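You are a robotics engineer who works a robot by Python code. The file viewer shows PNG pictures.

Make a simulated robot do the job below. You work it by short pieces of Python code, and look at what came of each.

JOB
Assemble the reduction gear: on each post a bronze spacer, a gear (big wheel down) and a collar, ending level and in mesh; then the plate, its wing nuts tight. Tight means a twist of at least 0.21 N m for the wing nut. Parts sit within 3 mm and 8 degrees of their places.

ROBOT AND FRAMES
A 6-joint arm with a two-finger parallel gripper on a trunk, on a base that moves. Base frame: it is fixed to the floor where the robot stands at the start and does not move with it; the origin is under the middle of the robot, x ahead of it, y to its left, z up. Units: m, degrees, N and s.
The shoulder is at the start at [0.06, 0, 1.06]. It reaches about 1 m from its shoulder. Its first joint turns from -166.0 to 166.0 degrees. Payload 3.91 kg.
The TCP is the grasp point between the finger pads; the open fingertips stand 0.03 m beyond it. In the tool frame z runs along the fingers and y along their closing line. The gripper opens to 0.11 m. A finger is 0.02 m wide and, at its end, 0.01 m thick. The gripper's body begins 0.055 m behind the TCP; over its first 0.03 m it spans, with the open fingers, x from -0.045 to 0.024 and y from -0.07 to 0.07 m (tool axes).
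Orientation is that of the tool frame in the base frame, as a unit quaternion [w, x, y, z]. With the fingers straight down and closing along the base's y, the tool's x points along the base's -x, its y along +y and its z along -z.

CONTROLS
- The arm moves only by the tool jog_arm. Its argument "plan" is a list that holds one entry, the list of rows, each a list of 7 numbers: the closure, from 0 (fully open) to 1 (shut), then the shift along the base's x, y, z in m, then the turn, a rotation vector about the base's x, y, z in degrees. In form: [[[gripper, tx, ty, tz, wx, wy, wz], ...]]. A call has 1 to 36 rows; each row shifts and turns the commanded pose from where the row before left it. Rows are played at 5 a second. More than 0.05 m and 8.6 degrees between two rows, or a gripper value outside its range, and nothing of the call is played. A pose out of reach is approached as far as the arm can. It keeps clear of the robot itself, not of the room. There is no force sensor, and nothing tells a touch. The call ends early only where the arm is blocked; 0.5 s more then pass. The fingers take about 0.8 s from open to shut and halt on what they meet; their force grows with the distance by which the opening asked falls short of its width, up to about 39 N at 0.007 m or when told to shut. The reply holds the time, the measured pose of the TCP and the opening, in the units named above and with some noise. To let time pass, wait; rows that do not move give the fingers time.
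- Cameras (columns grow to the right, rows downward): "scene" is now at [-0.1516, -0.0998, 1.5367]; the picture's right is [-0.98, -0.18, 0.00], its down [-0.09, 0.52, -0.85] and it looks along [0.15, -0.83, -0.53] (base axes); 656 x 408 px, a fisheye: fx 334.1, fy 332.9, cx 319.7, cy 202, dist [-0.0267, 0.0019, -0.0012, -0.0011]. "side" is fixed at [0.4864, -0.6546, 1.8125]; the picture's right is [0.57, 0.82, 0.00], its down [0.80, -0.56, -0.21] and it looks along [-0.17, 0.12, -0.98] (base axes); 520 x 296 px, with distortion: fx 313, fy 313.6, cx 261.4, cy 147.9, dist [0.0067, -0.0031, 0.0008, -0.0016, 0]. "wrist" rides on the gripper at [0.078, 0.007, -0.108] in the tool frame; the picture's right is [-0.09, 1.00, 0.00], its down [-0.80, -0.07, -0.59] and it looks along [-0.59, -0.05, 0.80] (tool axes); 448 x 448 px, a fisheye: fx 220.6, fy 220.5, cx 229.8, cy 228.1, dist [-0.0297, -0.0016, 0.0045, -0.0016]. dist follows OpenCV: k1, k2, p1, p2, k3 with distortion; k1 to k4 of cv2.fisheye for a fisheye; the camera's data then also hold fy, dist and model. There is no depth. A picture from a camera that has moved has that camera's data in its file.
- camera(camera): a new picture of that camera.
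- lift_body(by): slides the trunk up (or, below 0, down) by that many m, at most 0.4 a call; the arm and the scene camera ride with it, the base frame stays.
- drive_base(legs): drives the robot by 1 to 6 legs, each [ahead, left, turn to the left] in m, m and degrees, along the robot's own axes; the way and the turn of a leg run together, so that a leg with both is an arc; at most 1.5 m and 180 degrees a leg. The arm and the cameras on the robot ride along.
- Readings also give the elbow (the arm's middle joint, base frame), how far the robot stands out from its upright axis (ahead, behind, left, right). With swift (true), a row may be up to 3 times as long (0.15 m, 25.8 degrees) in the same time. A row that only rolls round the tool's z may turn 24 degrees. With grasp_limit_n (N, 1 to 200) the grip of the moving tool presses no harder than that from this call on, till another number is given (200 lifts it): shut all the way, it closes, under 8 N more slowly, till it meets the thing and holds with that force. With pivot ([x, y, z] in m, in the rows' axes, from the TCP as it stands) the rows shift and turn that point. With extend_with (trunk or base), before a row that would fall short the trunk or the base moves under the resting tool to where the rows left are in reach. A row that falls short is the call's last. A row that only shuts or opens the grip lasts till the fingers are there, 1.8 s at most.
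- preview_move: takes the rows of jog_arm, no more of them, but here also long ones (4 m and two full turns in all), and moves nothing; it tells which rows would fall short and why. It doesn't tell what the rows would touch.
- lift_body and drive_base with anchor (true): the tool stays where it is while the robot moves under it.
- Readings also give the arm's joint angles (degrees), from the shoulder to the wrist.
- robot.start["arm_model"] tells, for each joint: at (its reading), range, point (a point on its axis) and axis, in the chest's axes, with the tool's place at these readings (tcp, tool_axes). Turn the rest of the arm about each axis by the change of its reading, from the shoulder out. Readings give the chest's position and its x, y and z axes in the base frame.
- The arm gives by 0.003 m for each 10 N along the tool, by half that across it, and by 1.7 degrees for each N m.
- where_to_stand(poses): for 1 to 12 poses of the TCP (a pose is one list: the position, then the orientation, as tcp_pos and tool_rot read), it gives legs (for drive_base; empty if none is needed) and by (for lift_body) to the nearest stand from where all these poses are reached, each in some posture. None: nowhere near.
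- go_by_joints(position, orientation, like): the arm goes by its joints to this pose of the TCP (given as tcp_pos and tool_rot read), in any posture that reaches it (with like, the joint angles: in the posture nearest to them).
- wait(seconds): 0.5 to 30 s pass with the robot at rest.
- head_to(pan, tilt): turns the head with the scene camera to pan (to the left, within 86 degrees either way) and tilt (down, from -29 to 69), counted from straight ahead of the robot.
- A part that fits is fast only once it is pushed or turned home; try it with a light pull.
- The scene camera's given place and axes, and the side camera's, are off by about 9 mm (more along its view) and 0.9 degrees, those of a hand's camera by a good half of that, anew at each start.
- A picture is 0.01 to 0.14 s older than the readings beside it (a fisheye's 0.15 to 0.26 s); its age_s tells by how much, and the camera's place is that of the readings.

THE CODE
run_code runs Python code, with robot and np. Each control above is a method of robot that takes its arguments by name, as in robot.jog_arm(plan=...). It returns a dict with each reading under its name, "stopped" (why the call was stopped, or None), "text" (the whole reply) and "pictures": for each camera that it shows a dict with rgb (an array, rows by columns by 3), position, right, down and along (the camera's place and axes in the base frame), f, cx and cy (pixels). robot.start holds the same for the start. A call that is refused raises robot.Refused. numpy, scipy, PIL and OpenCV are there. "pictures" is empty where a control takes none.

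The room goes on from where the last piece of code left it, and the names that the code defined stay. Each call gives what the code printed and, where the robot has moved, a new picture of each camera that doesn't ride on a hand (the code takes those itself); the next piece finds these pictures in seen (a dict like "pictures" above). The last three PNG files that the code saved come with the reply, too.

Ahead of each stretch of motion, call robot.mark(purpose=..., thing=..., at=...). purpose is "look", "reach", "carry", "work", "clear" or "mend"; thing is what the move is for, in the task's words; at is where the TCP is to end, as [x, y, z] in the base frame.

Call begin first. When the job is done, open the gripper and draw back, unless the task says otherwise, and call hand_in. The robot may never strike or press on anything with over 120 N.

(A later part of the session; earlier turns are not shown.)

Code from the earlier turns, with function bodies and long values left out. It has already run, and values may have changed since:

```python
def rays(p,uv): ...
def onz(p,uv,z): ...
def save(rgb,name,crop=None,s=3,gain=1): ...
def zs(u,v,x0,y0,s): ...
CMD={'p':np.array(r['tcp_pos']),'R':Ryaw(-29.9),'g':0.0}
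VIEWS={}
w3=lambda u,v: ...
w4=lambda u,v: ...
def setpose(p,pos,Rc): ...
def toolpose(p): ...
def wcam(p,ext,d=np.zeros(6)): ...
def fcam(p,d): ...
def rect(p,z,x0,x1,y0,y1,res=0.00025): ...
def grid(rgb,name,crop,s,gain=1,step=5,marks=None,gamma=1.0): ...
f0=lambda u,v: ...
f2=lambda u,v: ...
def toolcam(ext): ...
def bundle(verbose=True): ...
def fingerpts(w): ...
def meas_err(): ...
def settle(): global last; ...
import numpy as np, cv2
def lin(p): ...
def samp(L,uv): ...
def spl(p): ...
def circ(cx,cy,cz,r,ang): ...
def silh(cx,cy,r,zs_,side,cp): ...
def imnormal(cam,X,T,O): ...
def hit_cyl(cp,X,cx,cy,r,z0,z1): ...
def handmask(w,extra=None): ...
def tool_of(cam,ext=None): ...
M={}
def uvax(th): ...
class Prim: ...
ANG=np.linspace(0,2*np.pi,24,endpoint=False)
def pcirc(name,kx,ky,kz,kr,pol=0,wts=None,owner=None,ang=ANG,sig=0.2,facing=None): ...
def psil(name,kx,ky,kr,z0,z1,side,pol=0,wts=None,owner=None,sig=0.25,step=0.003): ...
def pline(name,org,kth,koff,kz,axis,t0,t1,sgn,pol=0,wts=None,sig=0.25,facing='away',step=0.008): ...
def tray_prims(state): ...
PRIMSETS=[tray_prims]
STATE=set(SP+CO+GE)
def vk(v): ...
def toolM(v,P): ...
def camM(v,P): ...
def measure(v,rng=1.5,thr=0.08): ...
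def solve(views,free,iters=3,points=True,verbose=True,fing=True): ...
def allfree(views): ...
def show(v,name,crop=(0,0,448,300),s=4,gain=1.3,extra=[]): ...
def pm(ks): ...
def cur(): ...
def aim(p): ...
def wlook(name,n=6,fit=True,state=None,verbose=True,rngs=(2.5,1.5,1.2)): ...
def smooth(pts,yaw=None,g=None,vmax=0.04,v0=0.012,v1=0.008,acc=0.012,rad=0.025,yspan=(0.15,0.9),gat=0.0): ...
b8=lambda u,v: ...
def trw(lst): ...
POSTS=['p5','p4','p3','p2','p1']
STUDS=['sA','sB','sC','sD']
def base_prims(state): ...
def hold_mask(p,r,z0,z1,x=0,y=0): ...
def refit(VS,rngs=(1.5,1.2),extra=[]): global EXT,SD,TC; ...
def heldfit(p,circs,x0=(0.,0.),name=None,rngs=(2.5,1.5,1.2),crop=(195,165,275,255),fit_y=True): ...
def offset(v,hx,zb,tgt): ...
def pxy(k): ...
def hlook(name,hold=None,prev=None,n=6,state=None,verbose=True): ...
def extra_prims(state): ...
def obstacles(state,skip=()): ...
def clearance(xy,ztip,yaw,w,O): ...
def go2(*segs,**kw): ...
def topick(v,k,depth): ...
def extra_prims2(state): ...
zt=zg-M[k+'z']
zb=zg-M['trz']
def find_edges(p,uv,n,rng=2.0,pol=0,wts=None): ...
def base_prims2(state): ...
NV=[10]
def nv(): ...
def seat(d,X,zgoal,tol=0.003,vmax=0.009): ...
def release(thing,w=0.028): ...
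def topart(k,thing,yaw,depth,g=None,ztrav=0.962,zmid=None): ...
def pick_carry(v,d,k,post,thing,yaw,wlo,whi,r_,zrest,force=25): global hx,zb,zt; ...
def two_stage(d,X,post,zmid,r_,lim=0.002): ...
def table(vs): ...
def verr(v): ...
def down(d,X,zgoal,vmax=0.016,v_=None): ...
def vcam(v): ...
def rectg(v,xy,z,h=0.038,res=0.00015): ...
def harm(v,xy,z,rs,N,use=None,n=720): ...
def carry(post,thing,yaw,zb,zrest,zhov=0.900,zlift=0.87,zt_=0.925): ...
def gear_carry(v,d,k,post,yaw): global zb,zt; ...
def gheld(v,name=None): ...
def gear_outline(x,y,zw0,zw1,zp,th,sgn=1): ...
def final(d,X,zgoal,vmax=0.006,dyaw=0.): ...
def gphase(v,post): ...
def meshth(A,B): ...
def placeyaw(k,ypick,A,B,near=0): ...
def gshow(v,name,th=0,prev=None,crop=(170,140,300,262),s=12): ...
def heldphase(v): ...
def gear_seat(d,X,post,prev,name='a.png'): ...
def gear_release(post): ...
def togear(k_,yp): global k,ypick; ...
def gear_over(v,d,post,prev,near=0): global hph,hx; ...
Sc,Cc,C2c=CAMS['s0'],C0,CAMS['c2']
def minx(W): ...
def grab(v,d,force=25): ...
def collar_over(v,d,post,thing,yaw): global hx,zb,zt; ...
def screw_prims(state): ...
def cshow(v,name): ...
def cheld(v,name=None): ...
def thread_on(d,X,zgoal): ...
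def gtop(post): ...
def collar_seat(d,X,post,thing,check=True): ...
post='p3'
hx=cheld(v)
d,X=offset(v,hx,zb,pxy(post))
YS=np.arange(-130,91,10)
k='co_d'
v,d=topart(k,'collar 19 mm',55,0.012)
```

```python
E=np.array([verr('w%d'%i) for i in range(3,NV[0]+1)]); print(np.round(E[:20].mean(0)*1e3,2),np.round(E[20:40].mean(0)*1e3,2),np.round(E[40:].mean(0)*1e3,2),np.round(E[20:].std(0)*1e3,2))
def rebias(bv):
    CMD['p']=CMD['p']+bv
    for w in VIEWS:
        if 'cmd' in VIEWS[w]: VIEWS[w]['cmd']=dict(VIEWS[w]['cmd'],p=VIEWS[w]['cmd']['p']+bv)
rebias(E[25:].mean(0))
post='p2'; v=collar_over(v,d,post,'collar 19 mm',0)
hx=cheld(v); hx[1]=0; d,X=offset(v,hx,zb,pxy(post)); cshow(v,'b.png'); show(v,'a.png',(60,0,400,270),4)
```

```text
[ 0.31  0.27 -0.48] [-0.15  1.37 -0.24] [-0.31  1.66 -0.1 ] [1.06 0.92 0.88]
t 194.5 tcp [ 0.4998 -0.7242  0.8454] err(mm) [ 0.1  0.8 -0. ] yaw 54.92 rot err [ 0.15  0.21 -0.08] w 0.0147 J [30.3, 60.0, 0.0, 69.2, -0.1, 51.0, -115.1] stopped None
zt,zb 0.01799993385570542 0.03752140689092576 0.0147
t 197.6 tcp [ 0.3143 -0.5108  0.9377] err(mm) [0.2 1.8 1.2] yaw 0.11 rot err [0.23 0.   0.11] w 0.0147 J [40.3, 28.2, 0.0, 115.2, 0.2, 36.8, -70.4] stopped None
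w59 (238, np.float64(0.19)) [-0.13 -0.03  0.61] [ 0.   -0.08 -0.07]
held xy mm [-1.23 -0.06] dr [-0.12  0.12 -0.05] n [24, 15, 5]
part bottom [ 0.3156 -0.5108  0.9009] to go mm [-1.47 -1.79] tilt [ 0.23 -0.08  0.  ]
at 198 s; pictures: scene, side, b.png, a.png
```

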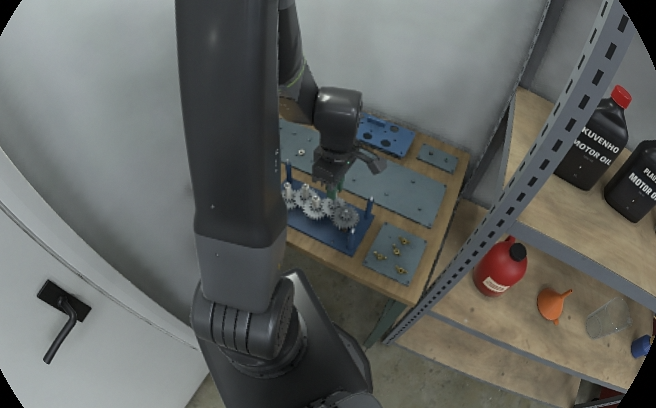

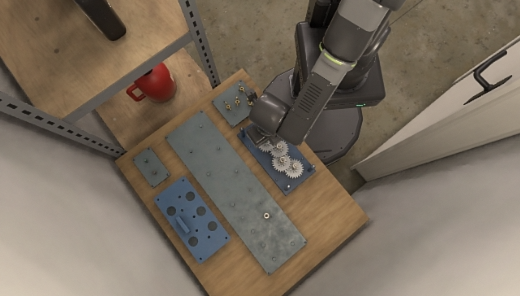

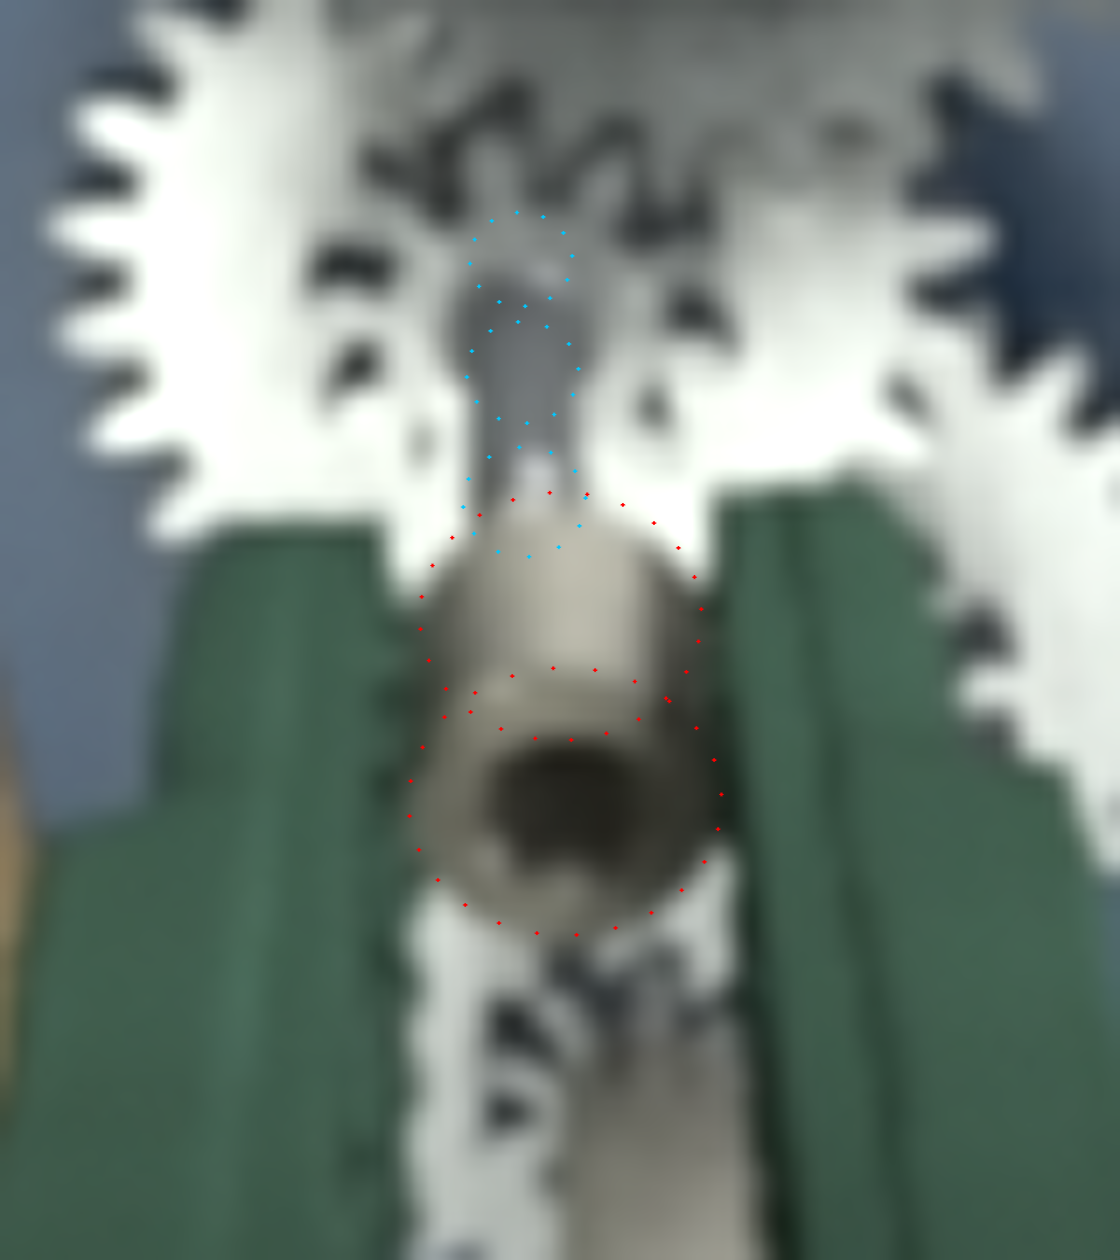

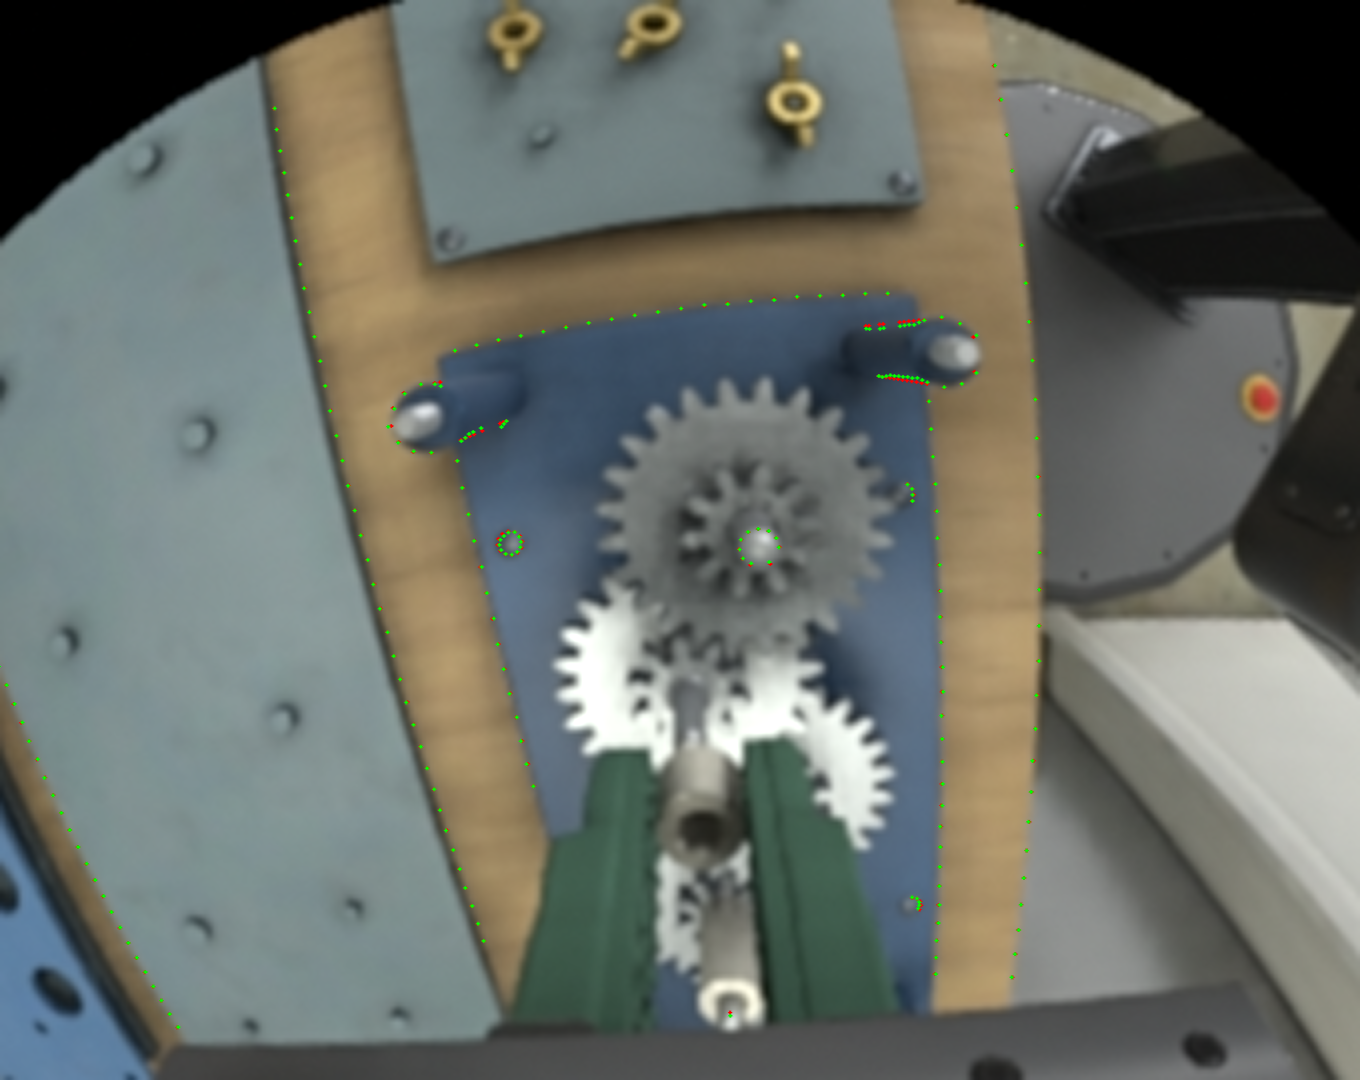

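```python
collar_seat(d,X,post,'collar 19 mm')
k='co_c'; v,d=topart(k,'collar 10 mm',42,0.0075); show(v,'a.png',(0,0,448,300),4)
```

```text
t 199.3 tcp [ 0.3125 -0.5126  0.9185] err(mm) [-0.2  1.3  0.4] yaw 0.12 rot err [0.34 0.23 0.11] w 0.0147 J [40.4, 31.2, 0.0, 115.7, -0.2, 33.3, -70.2] stopped None
w60 (242, np.float64(0.18)) [-0.21 -0.01  0.94] [-0.01 -0.11  0.01]
held xy mm [-1.25 -0.07] dr [-0.24  0.06 -0.58] n [24, 11, 4]
part bottom [ 0.3134 -0.5124  0.8819] to go mm [ 0.65 -0.21] tilt [ 0.22  0.12 -0.  ]
t 201.0 tcp [ 0.311  -0.5131  0.9013] err(mm) [-2.2  0.7  0.6] yaw 0.23 rot err [0.23 0.11 0.23] w 0.0147 J [40.5, 34.1, 0.0, 116.2, -0.1, 29.9, -70.4] stopped None
t 201.8 tcp [ 0.3144 -0.5124  0.901 ] err(mm) [1.2 1.4 0.3] yaw 0.23 rot err [0.34 0.11 0.23] w 0.0269 J [40.3, 34.2, 0.0, 116.2, 0.0, 29.9, -70.3] stopped None
w61 (216, np.float64(0.17)) [-0.3   0.26 -0.24] [-0.07 -0.04 -0.04]
t 205.3 tcp [ 0.4979 -0.6438  0.8531] err(mm) [ 0.9 -0.6 -3.3] yaw 42.09 rot err [0.13 0.3  0.09] w 0.0269 J [26.2, 52.9, 0.0, 84.6, -0.3, 42.7, -97.9] stopped None
w62 (141, np.float64(0.29)) [-0.55 -0.47  1.37] [-0.12  0.09  0.03]
tip [ 0.4971 -0.6442  0.8245] to go mm [ -0.18   0.93 -14.55]
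at 206 s; pictures: scene, side, b.png, a.png
```

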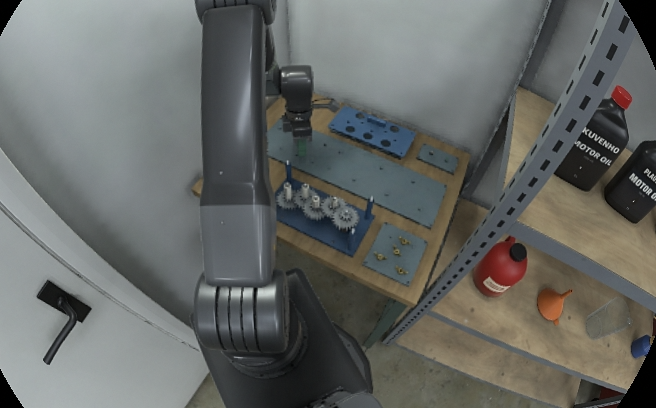

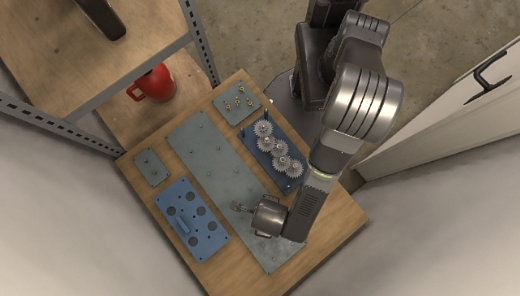

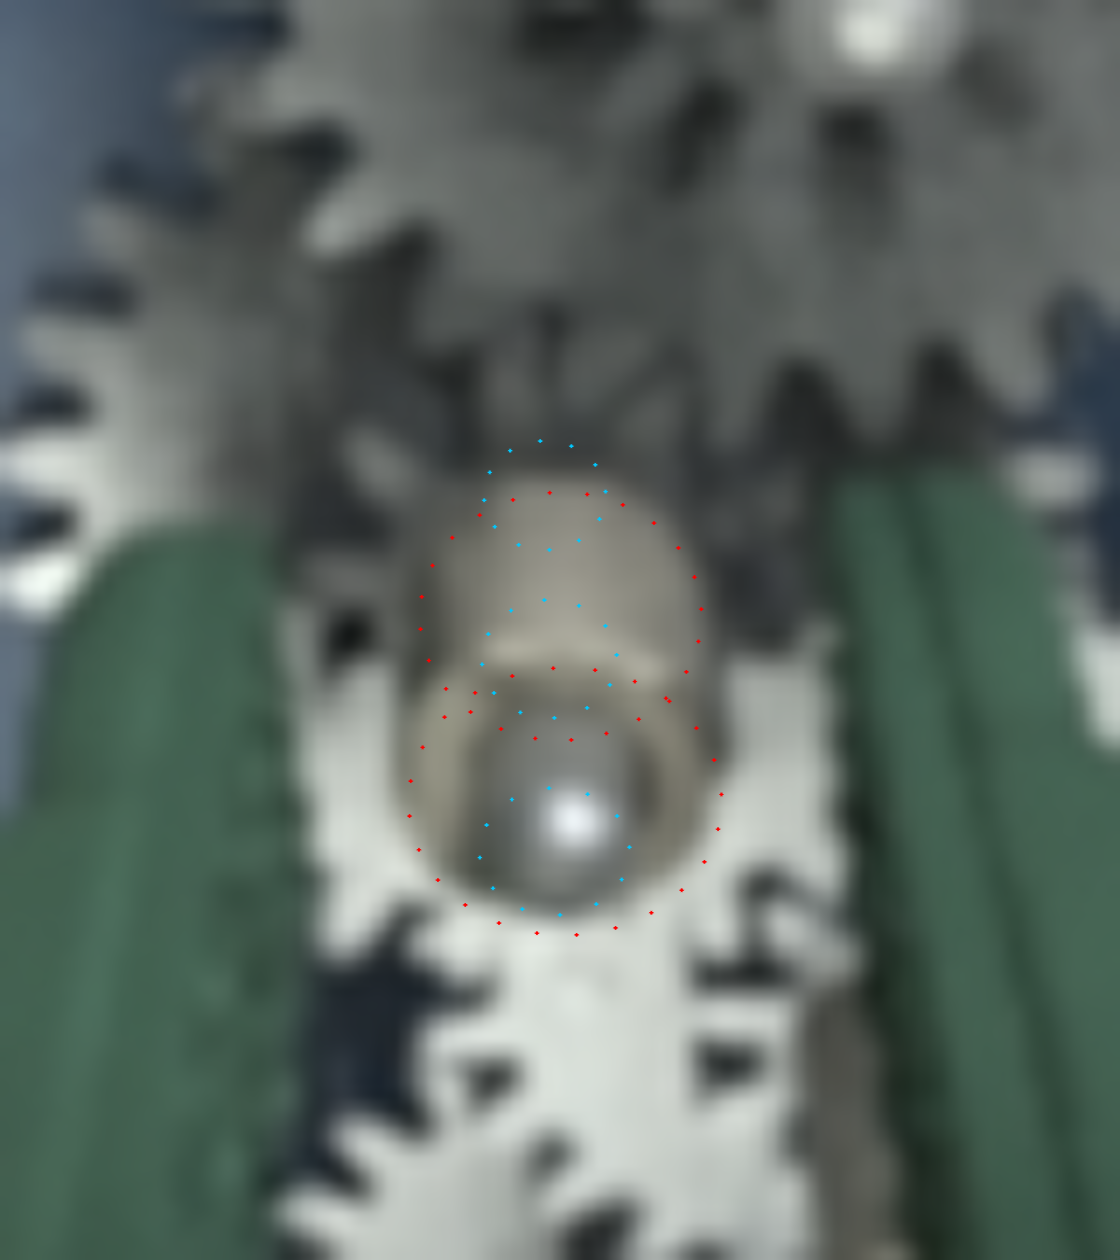

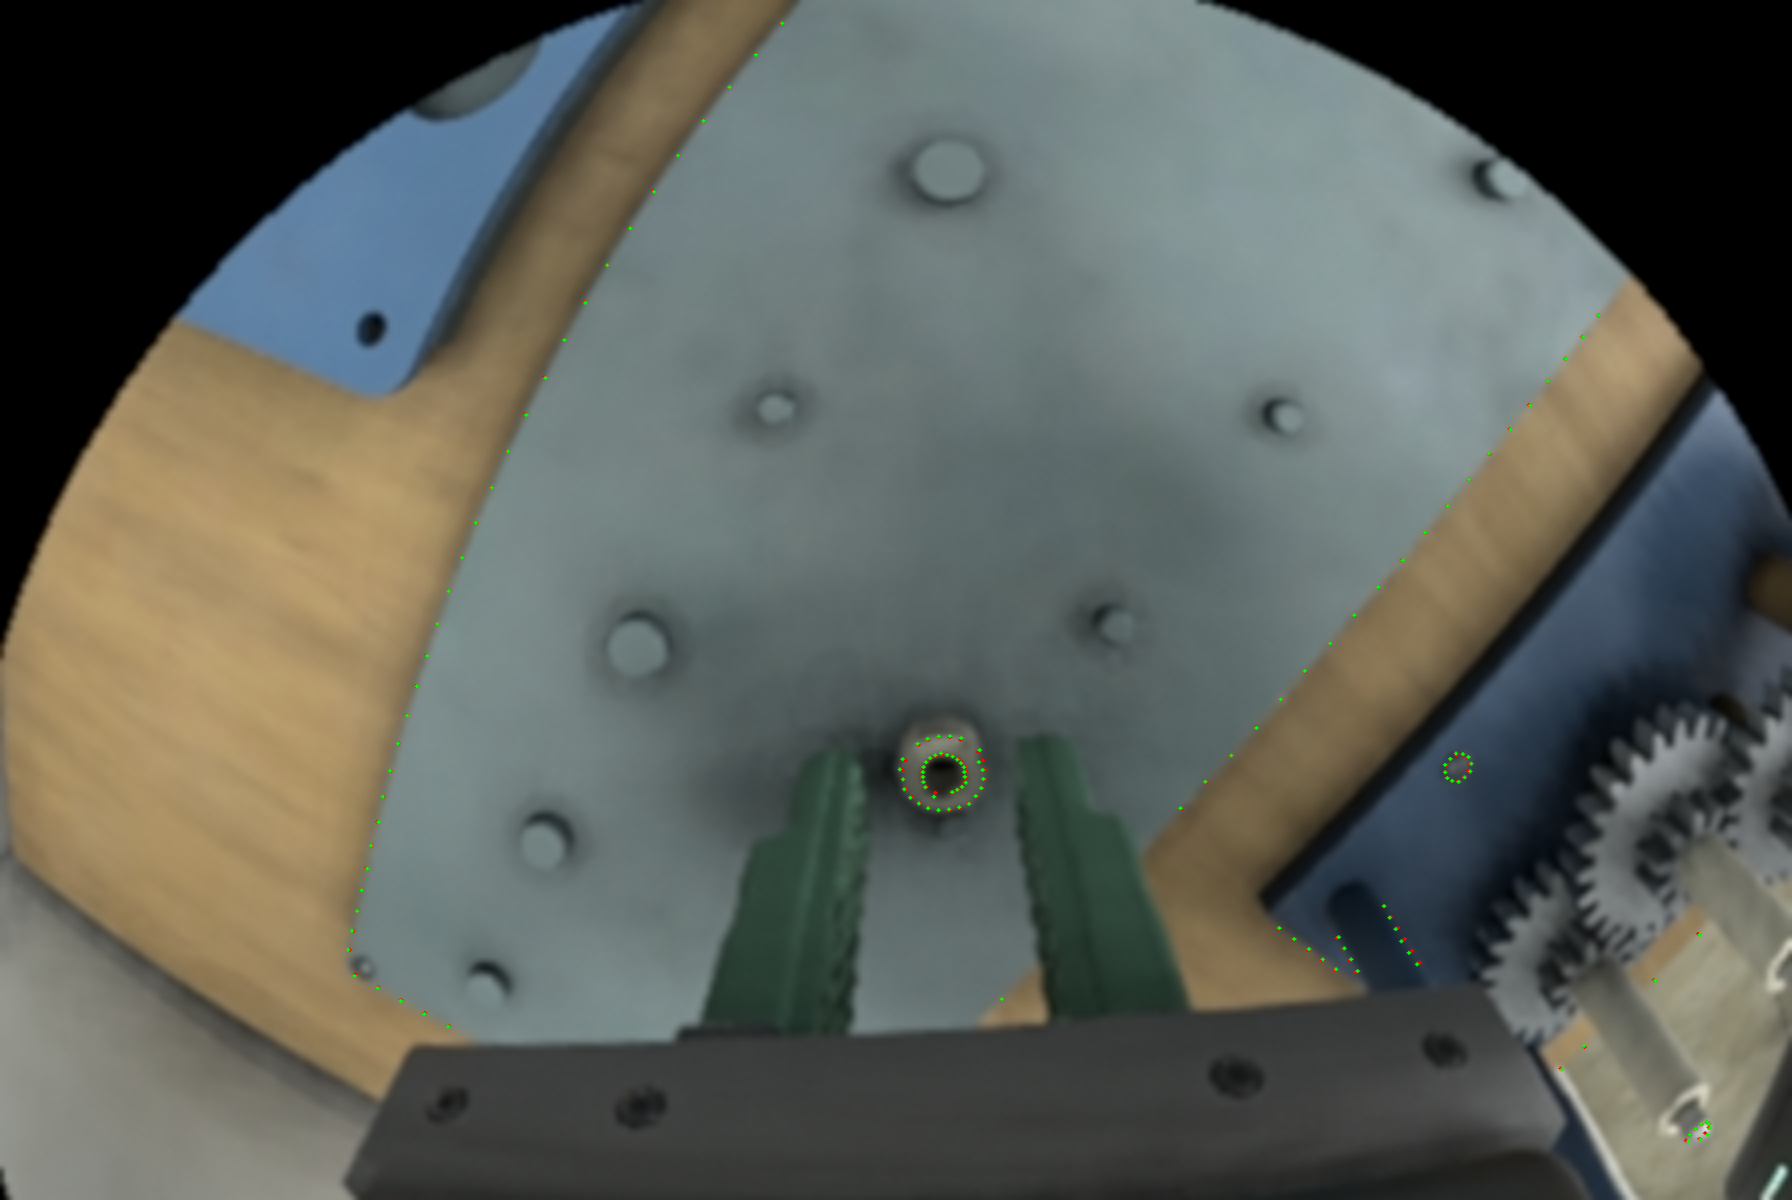

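```python
post='p1'; v=collar_over(v,d,post,'collar 10 mm',0)
hx=cheld(v); hx[1]=0; d,X=offset(v,hx,zb,pxy(post)); cshow(v,'b.png'); show(v,'a.png',(60,0,400,270),4)
```

```text
t 207.6 tcp [ 0.4972 -0.6422  0.8393] err(mm) [ 0.3  0.3 -2.2] yaw 42.09 rot err [0.07 0.15 0.09] w 0.0149 J [26.1, 54.3, 0.0, 84.8, -0.2, 41.0, -97.9] stopped None
zt,zb 0.02249932197339355 0.03300512999633676 0.0149
t 211.1 tcp [ 0.2755 -0.4946  0.9311] err(mm) [ 0.8  2.1 -0.9] yaw 0.23 rot err [0.23 0.   0.23] w 0.0149 J [45.8, 27.6, 0.0, 118.8, 0.1, 33.9, -76.1] stopped None
w63 (196, np.float64(0.2)) [0.67 0.83 0.18] [ 0.09 -0.09 -0.07]
held xy mm [-0.09 -0.5 ] dr [-0.23 -0.2  -0.15] n [13, 15, 4]
part bottom [ 0.2764 -0.4936  0.8982] to go mm [-1.67 -3.15] tilt [ 0.31 -0.09  0.  ]
at 212 s; pictures: scene, side, b.png, a.png
```

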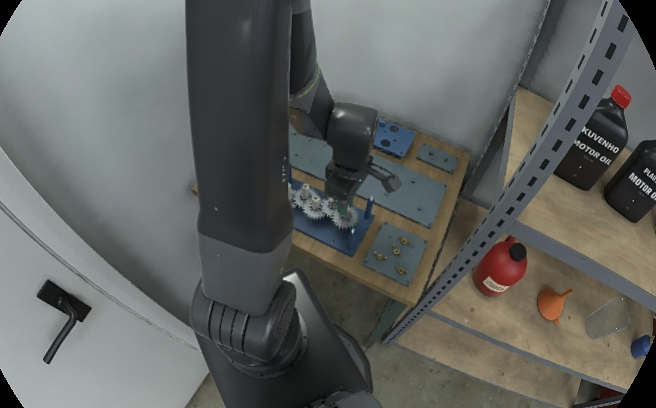

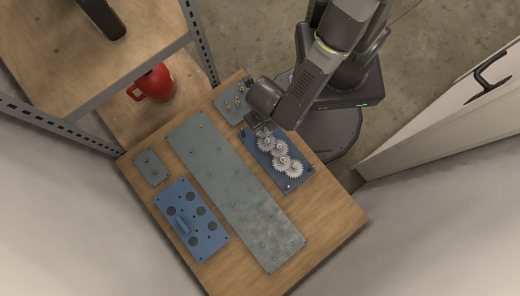

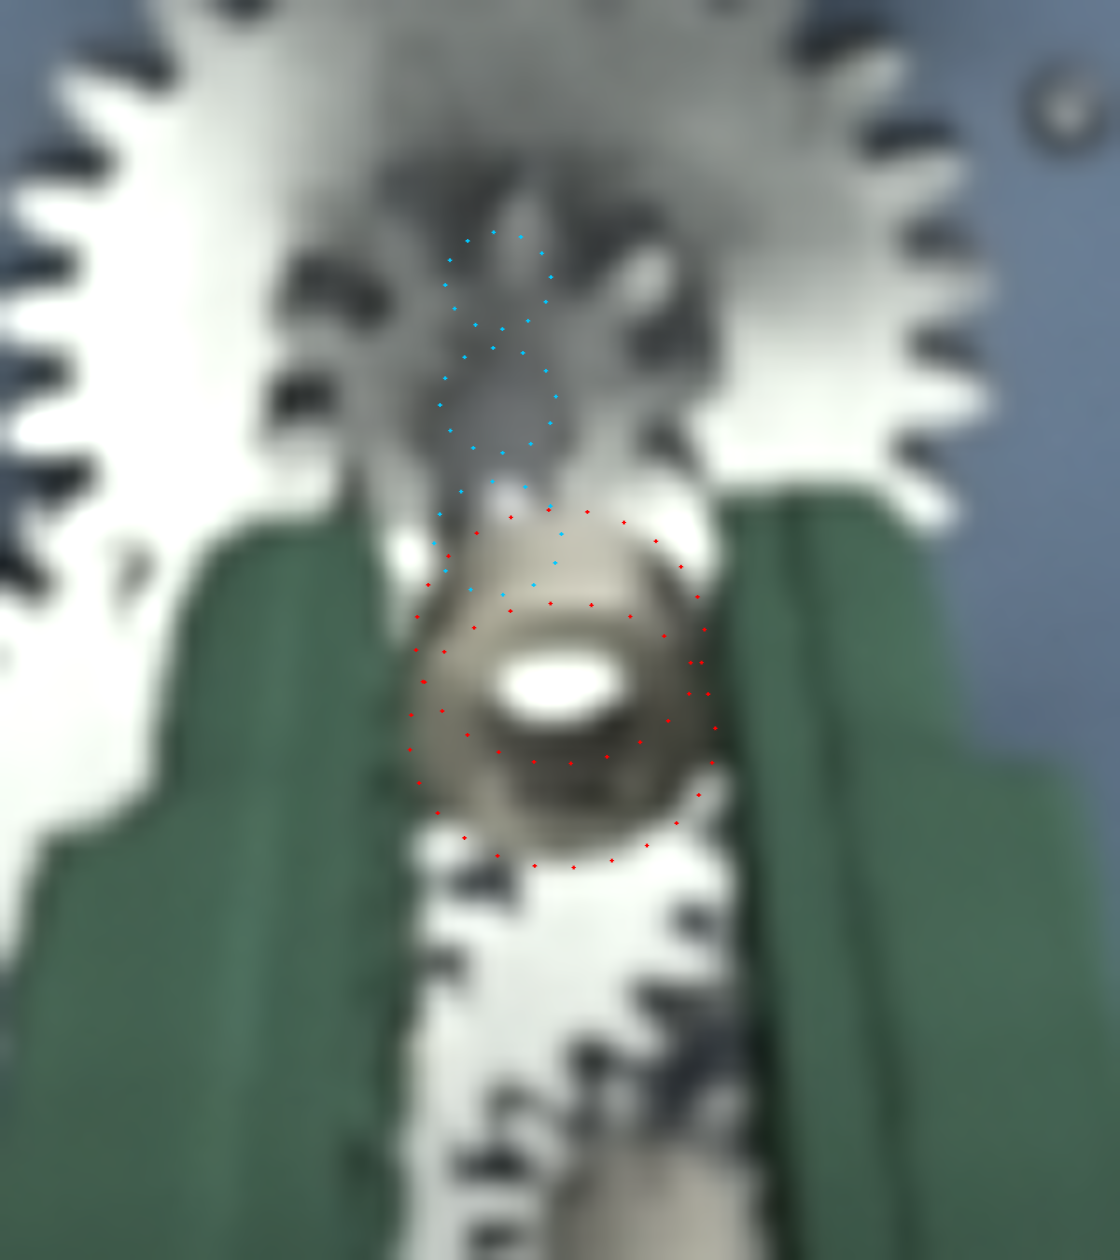

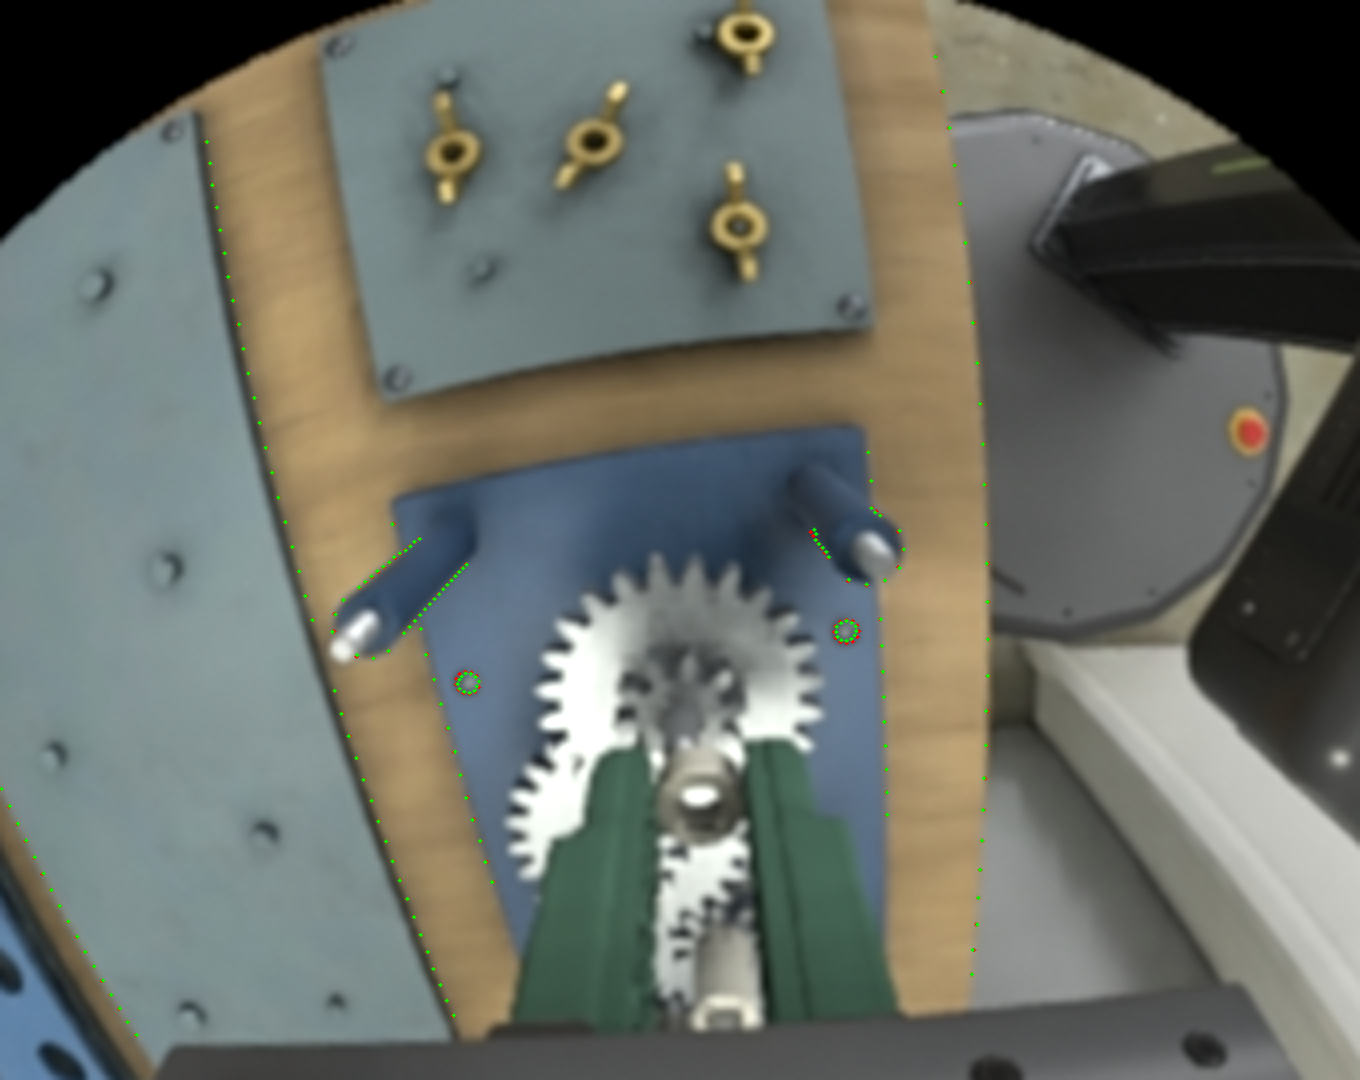

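```python
hx[0]=0.0001; d,X=offset(v,hx,zb,pxy(post))
collar_seat(d,X,post,'collar 10 mm',check=False)
u_,v_=uvax(M['bth']); cen=np.mean([pxy(s) for s in STUDS],0); print('cen',cen,np.degrees(M['bth']))
LOC={s:np.array([(pxy(s)-cen)@u_[:2],(pxy(s)-cen)@v_[:2]]) for s in STUDS+POSTS}
for s in LOC: print(s,np.round(LOC[s]*1e3,2))
def rv(v,z=0.8225): return rect(vcam(v),z,0.23,0.52,-0.92,-0.76,0.0004)
save(np.vstack([np.hstack([rv('w12'),rv('w21')]),np.hstack([rv('w54'),rv('w58')]),np.hstack([rv('w18'),rv('w50')])]),'a.png',None,1.2,1.2)
```

```text
part bottom [ 0.2762 -0.4936  0.8982] to go mm [-1.49 -3.15] tilt [ 0.31 -0.09  0.  ]
t 213.5 tcp [ 0.2737 -0.4964  0.9065] err(mm) [-0.1  2.5 -0.3] yaw 0.11 rot err [ 0.34 -0.11  0.11] w 0.0149 J [46.5, 31.9, 0.0, 119.0, 0.4, 29.4, -77.0] stopped None
t 214.3 tcp [ 0.2738 -0.4978  0.9074] err(mm) [0.  1.1 0.6] yaw -0.00 rot err [0.34 0.   0.  ] w 0.027 J [46.5, 32.0, 0.0, 119.1, 0.0, 29.2, -76.4] stopped None
w64 (189, np.float64(0.19)) [-0.71  0.71 -0.66] [ 0.   -0.06  0.03]
cen [ 0.352  -0.5016] 3.21984724679054
sA [-111.91   47.98]
sB [-111.92  -47.92]
sC [111.87 -48.11]
sD [111.95  48.05]
p5 [76.94  8.99]
p4 [38.41 -8.92]
p3 [0.02 9.14]
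p2 [-38.5   -8.83]
p1 [-76.9    9.19]
at 214 s; pictures: scene, side, b.png, a.png
```

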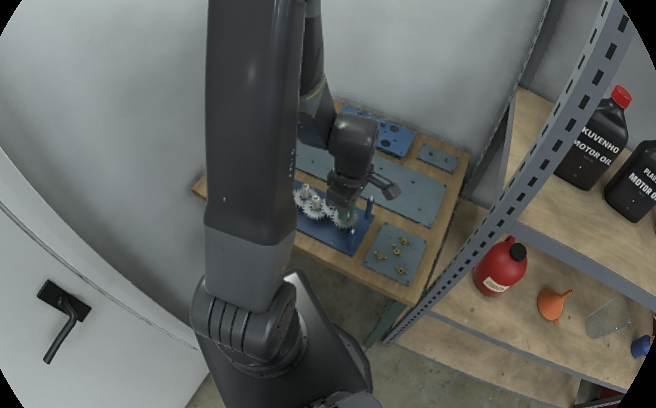

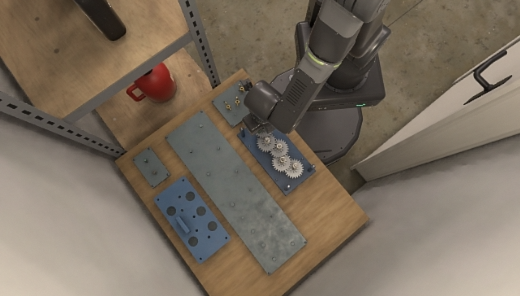

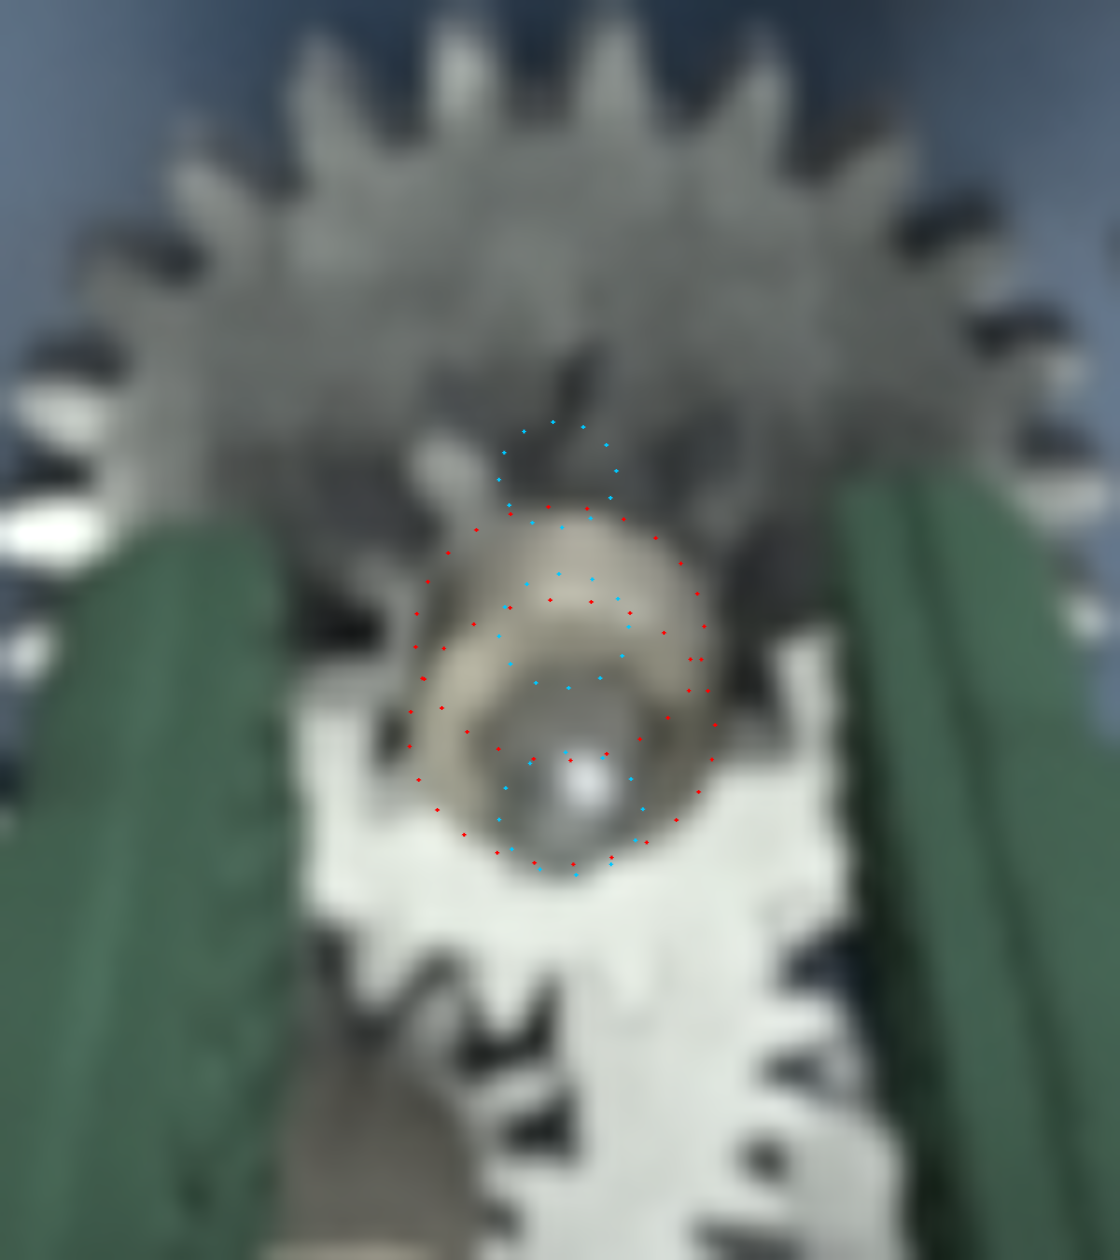

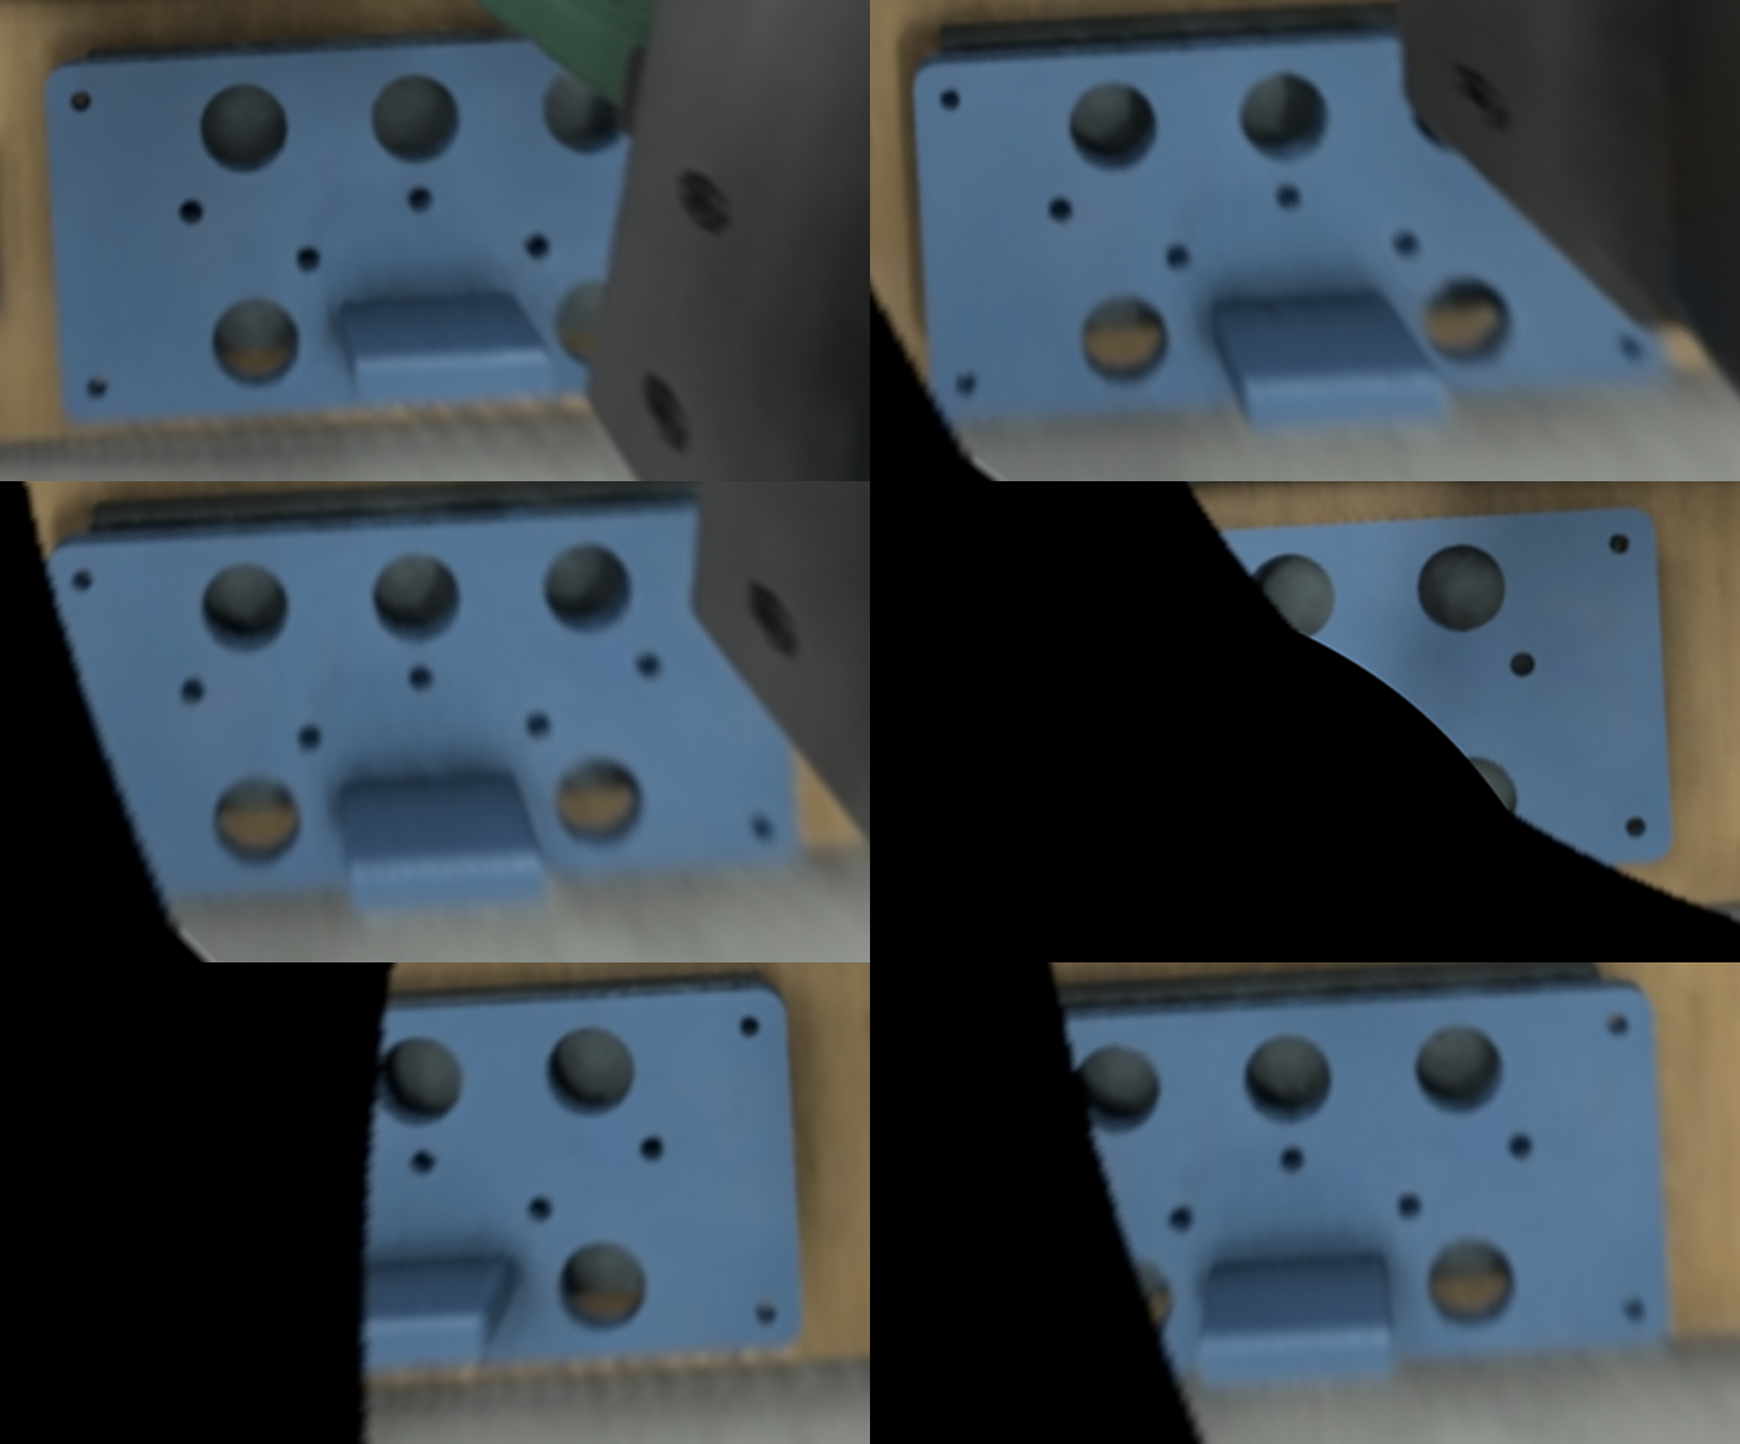

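```python
# wall corner: a vertical line seen from several places
def bearing(c,uvs):
    d=rays(c,uvs); return [(c['position'][:2],x[:2]/np.linalg.norm(x[:2])) for x in d]
B=bearing(camM('w0',M),[c0 for c0 in [zs(120,560,0,0,2),zs(60,690,0,0,2)]])+bearing(camM('w58',M),[w4(40,792),w4(5,814)])+bearing(C2c,[(289,60),(289,80)])
A_=np.zeros((2,2)); b_=np.zeros(2)
for o,dv in B: Mx=np.eye(2)-np.outer(dv,dv); A_+=Mx; b_+=Mx@o
wc=np.linalg.solve(A_,b_); print('wall corner',wc,[round(float(np.cross(dv,wc-o)),4) for o,dv in B])
print('table corner',onz(camM('w58',M),[w4(80,775)],0.801),onz(camM('w36',M),[w3(70,445)],0.801))
PLH={'sA':(-.112,.048),'sB':(-.112,-.048),'sC':(.112,-.048),'sD':(.112,.048),'p5':(.077,.009),'p4':(.0385,-.009),'p3':(0,.009),'p2':(-.0385,-.009),'p1':(-.077,.009)}
WIN=[(-1,1),(0,1),(1,1),(-1,-1),(1,-1)]
M.update(plx=0.3705,ply=-0.8352,plth=np.radians(3.3),plz=0.8225,plrs=0.0033,plrp=0.004,plrw=0.0142,plwx=0.0572,plwy=0.0357,plhx=0.124,plhy=0.060,plrx=0.,plry=0.)
PLK=['plx','ply','plz','plth','plrx','plry']
def plT(P): return np.array([P['plx'],P['ply'],P['plz']]),cv2.Rodrigues(np.array([P['plrx'],P['plry'],0.]))[0]@cv2.Rodrigues(np.array([0,0,P['plth']]))[0]
def plprim(name,deps,g,pol,wts,sig=0.25,facing=None):
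    def f(P,cp):
        t,R=plT(P); X,T_,O=g(P); return X@R.T+t,T_@R.T,O@R.T
    return Prim(name,PLK+deps,f,pol,wts,'plate',sig,facing)
def lcirc(x,y,r_,ang): X,O=circ(x,y,0,r_,ang); return X,np.c_[-O[:,1],O[:,0],0*ang],O
def plate_list(holes=True):
    L=[]
    if holes:
        for s,(x,y) in PLH.items():
            kr='plrs' if s[0]=='s' else 'plrp'
            L.append(plprim('pl'+s,[kr],lambda P,x=x,y=y,kr=kr:lcirc(x,y,P[kr],ANG[::2]),+1,[0,0,1],0.3))
    for i,j in WIN: L.append(plprim('plw',['plrw','plwx','plwy'],lambda P,i=i,j=j:lcirc(i*P['plwx'],j*P['plwy'],P['plrw'],ANG),+1,[-.7,0,.7]))
    tx=np.arange(-0.112,0.113,0.008); ty=np.arange(-0.048,0.049,0.006)
    for sg in(-1,1):
        L.append(plprim('ple',['plhy'],lambda P,sg=sg:(np.c_[tx,0*tx+sg*P['plhy'],0*tx],np.tile([1.,0,0],(len(tx),1)),np.tile([0,sg*1.,0],(len(tx),1))),-1,[-.7,0,.7],facing='away'))
        L.append(plprim('ple',['plhx'],lambda P,sg=sg:(np.c_[0*ty+sg*P['plhx'],ty,0*ty],np.tile([0,1.,0],(len(ty),1)),np.tile([sg*1.,0,0],(len(ty),1))),-1,[-.7,0,.7],facing='away'))
    return L
def plate_prims(state):
    if 'PLREST' not in state: return [],[]
    t,R=plT(M); occ=[('h',*(t+R@[x,-0.031,0])[:2],0.008,t[2],t[2]+0.024) for x in np.arange(-0.027,0.028,0.009)]
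    return plate_list(),occ
PRIMSETS.append(plate_prims)
PV=['w2','w12','w18','w21','w26','w31','w46','w50','w54','w58','w62','w10','w15']
for w in PV: VIEWS[w]['state'].add('PLREST')
STATE.add('PLREST')
for rng in (3,2,1.5,1.2):
    for w in PV: measure(w,rng)
    SD=solve(PV,['plx','ply','plz','plth','plrs','plrp','plrw','plwx','plwy','plhx','plhy']+([] if rng>2 else sum([vk(w) for w in PV],[])),2,verbose=False)
pm(['plx','ply','plz','plth','plrs','plrp','plrw','plwx','plwy','plhx','plhy'])
show('w12','a.png',(0,50,200,280),7); grid(VIEWS['w54']['rgb'],'b.png',(0,160,90,270),12,1.4); grid(VIEWS['w18']['rgb'],'c.png',(0,90,90,200),12,1.4);
```

```text
wall corner [ 0.7374 -0.9223] [0.0052, -0.0007, -0.001, 0.0017, -0.0005, -0.0047]
table corner [[ 0.7162 -0.9052  0.801 ]] [[ 0.0708 -0.9404  0.801 ]]
plx 370.75(0.04), ply -836.02(0.07), plz 821.25(0.08), plth 56.26(0.42), plrs 3.51(0.04), plrp 4.17(0.04), plrw 14.93(0.02), plwx 57.66(0.04), plwy 35.98(0.04), plhx 123.78(0.06), plhy 59.75(0.08)
at 214 s; pictures: a.png, b.png, c.png
```

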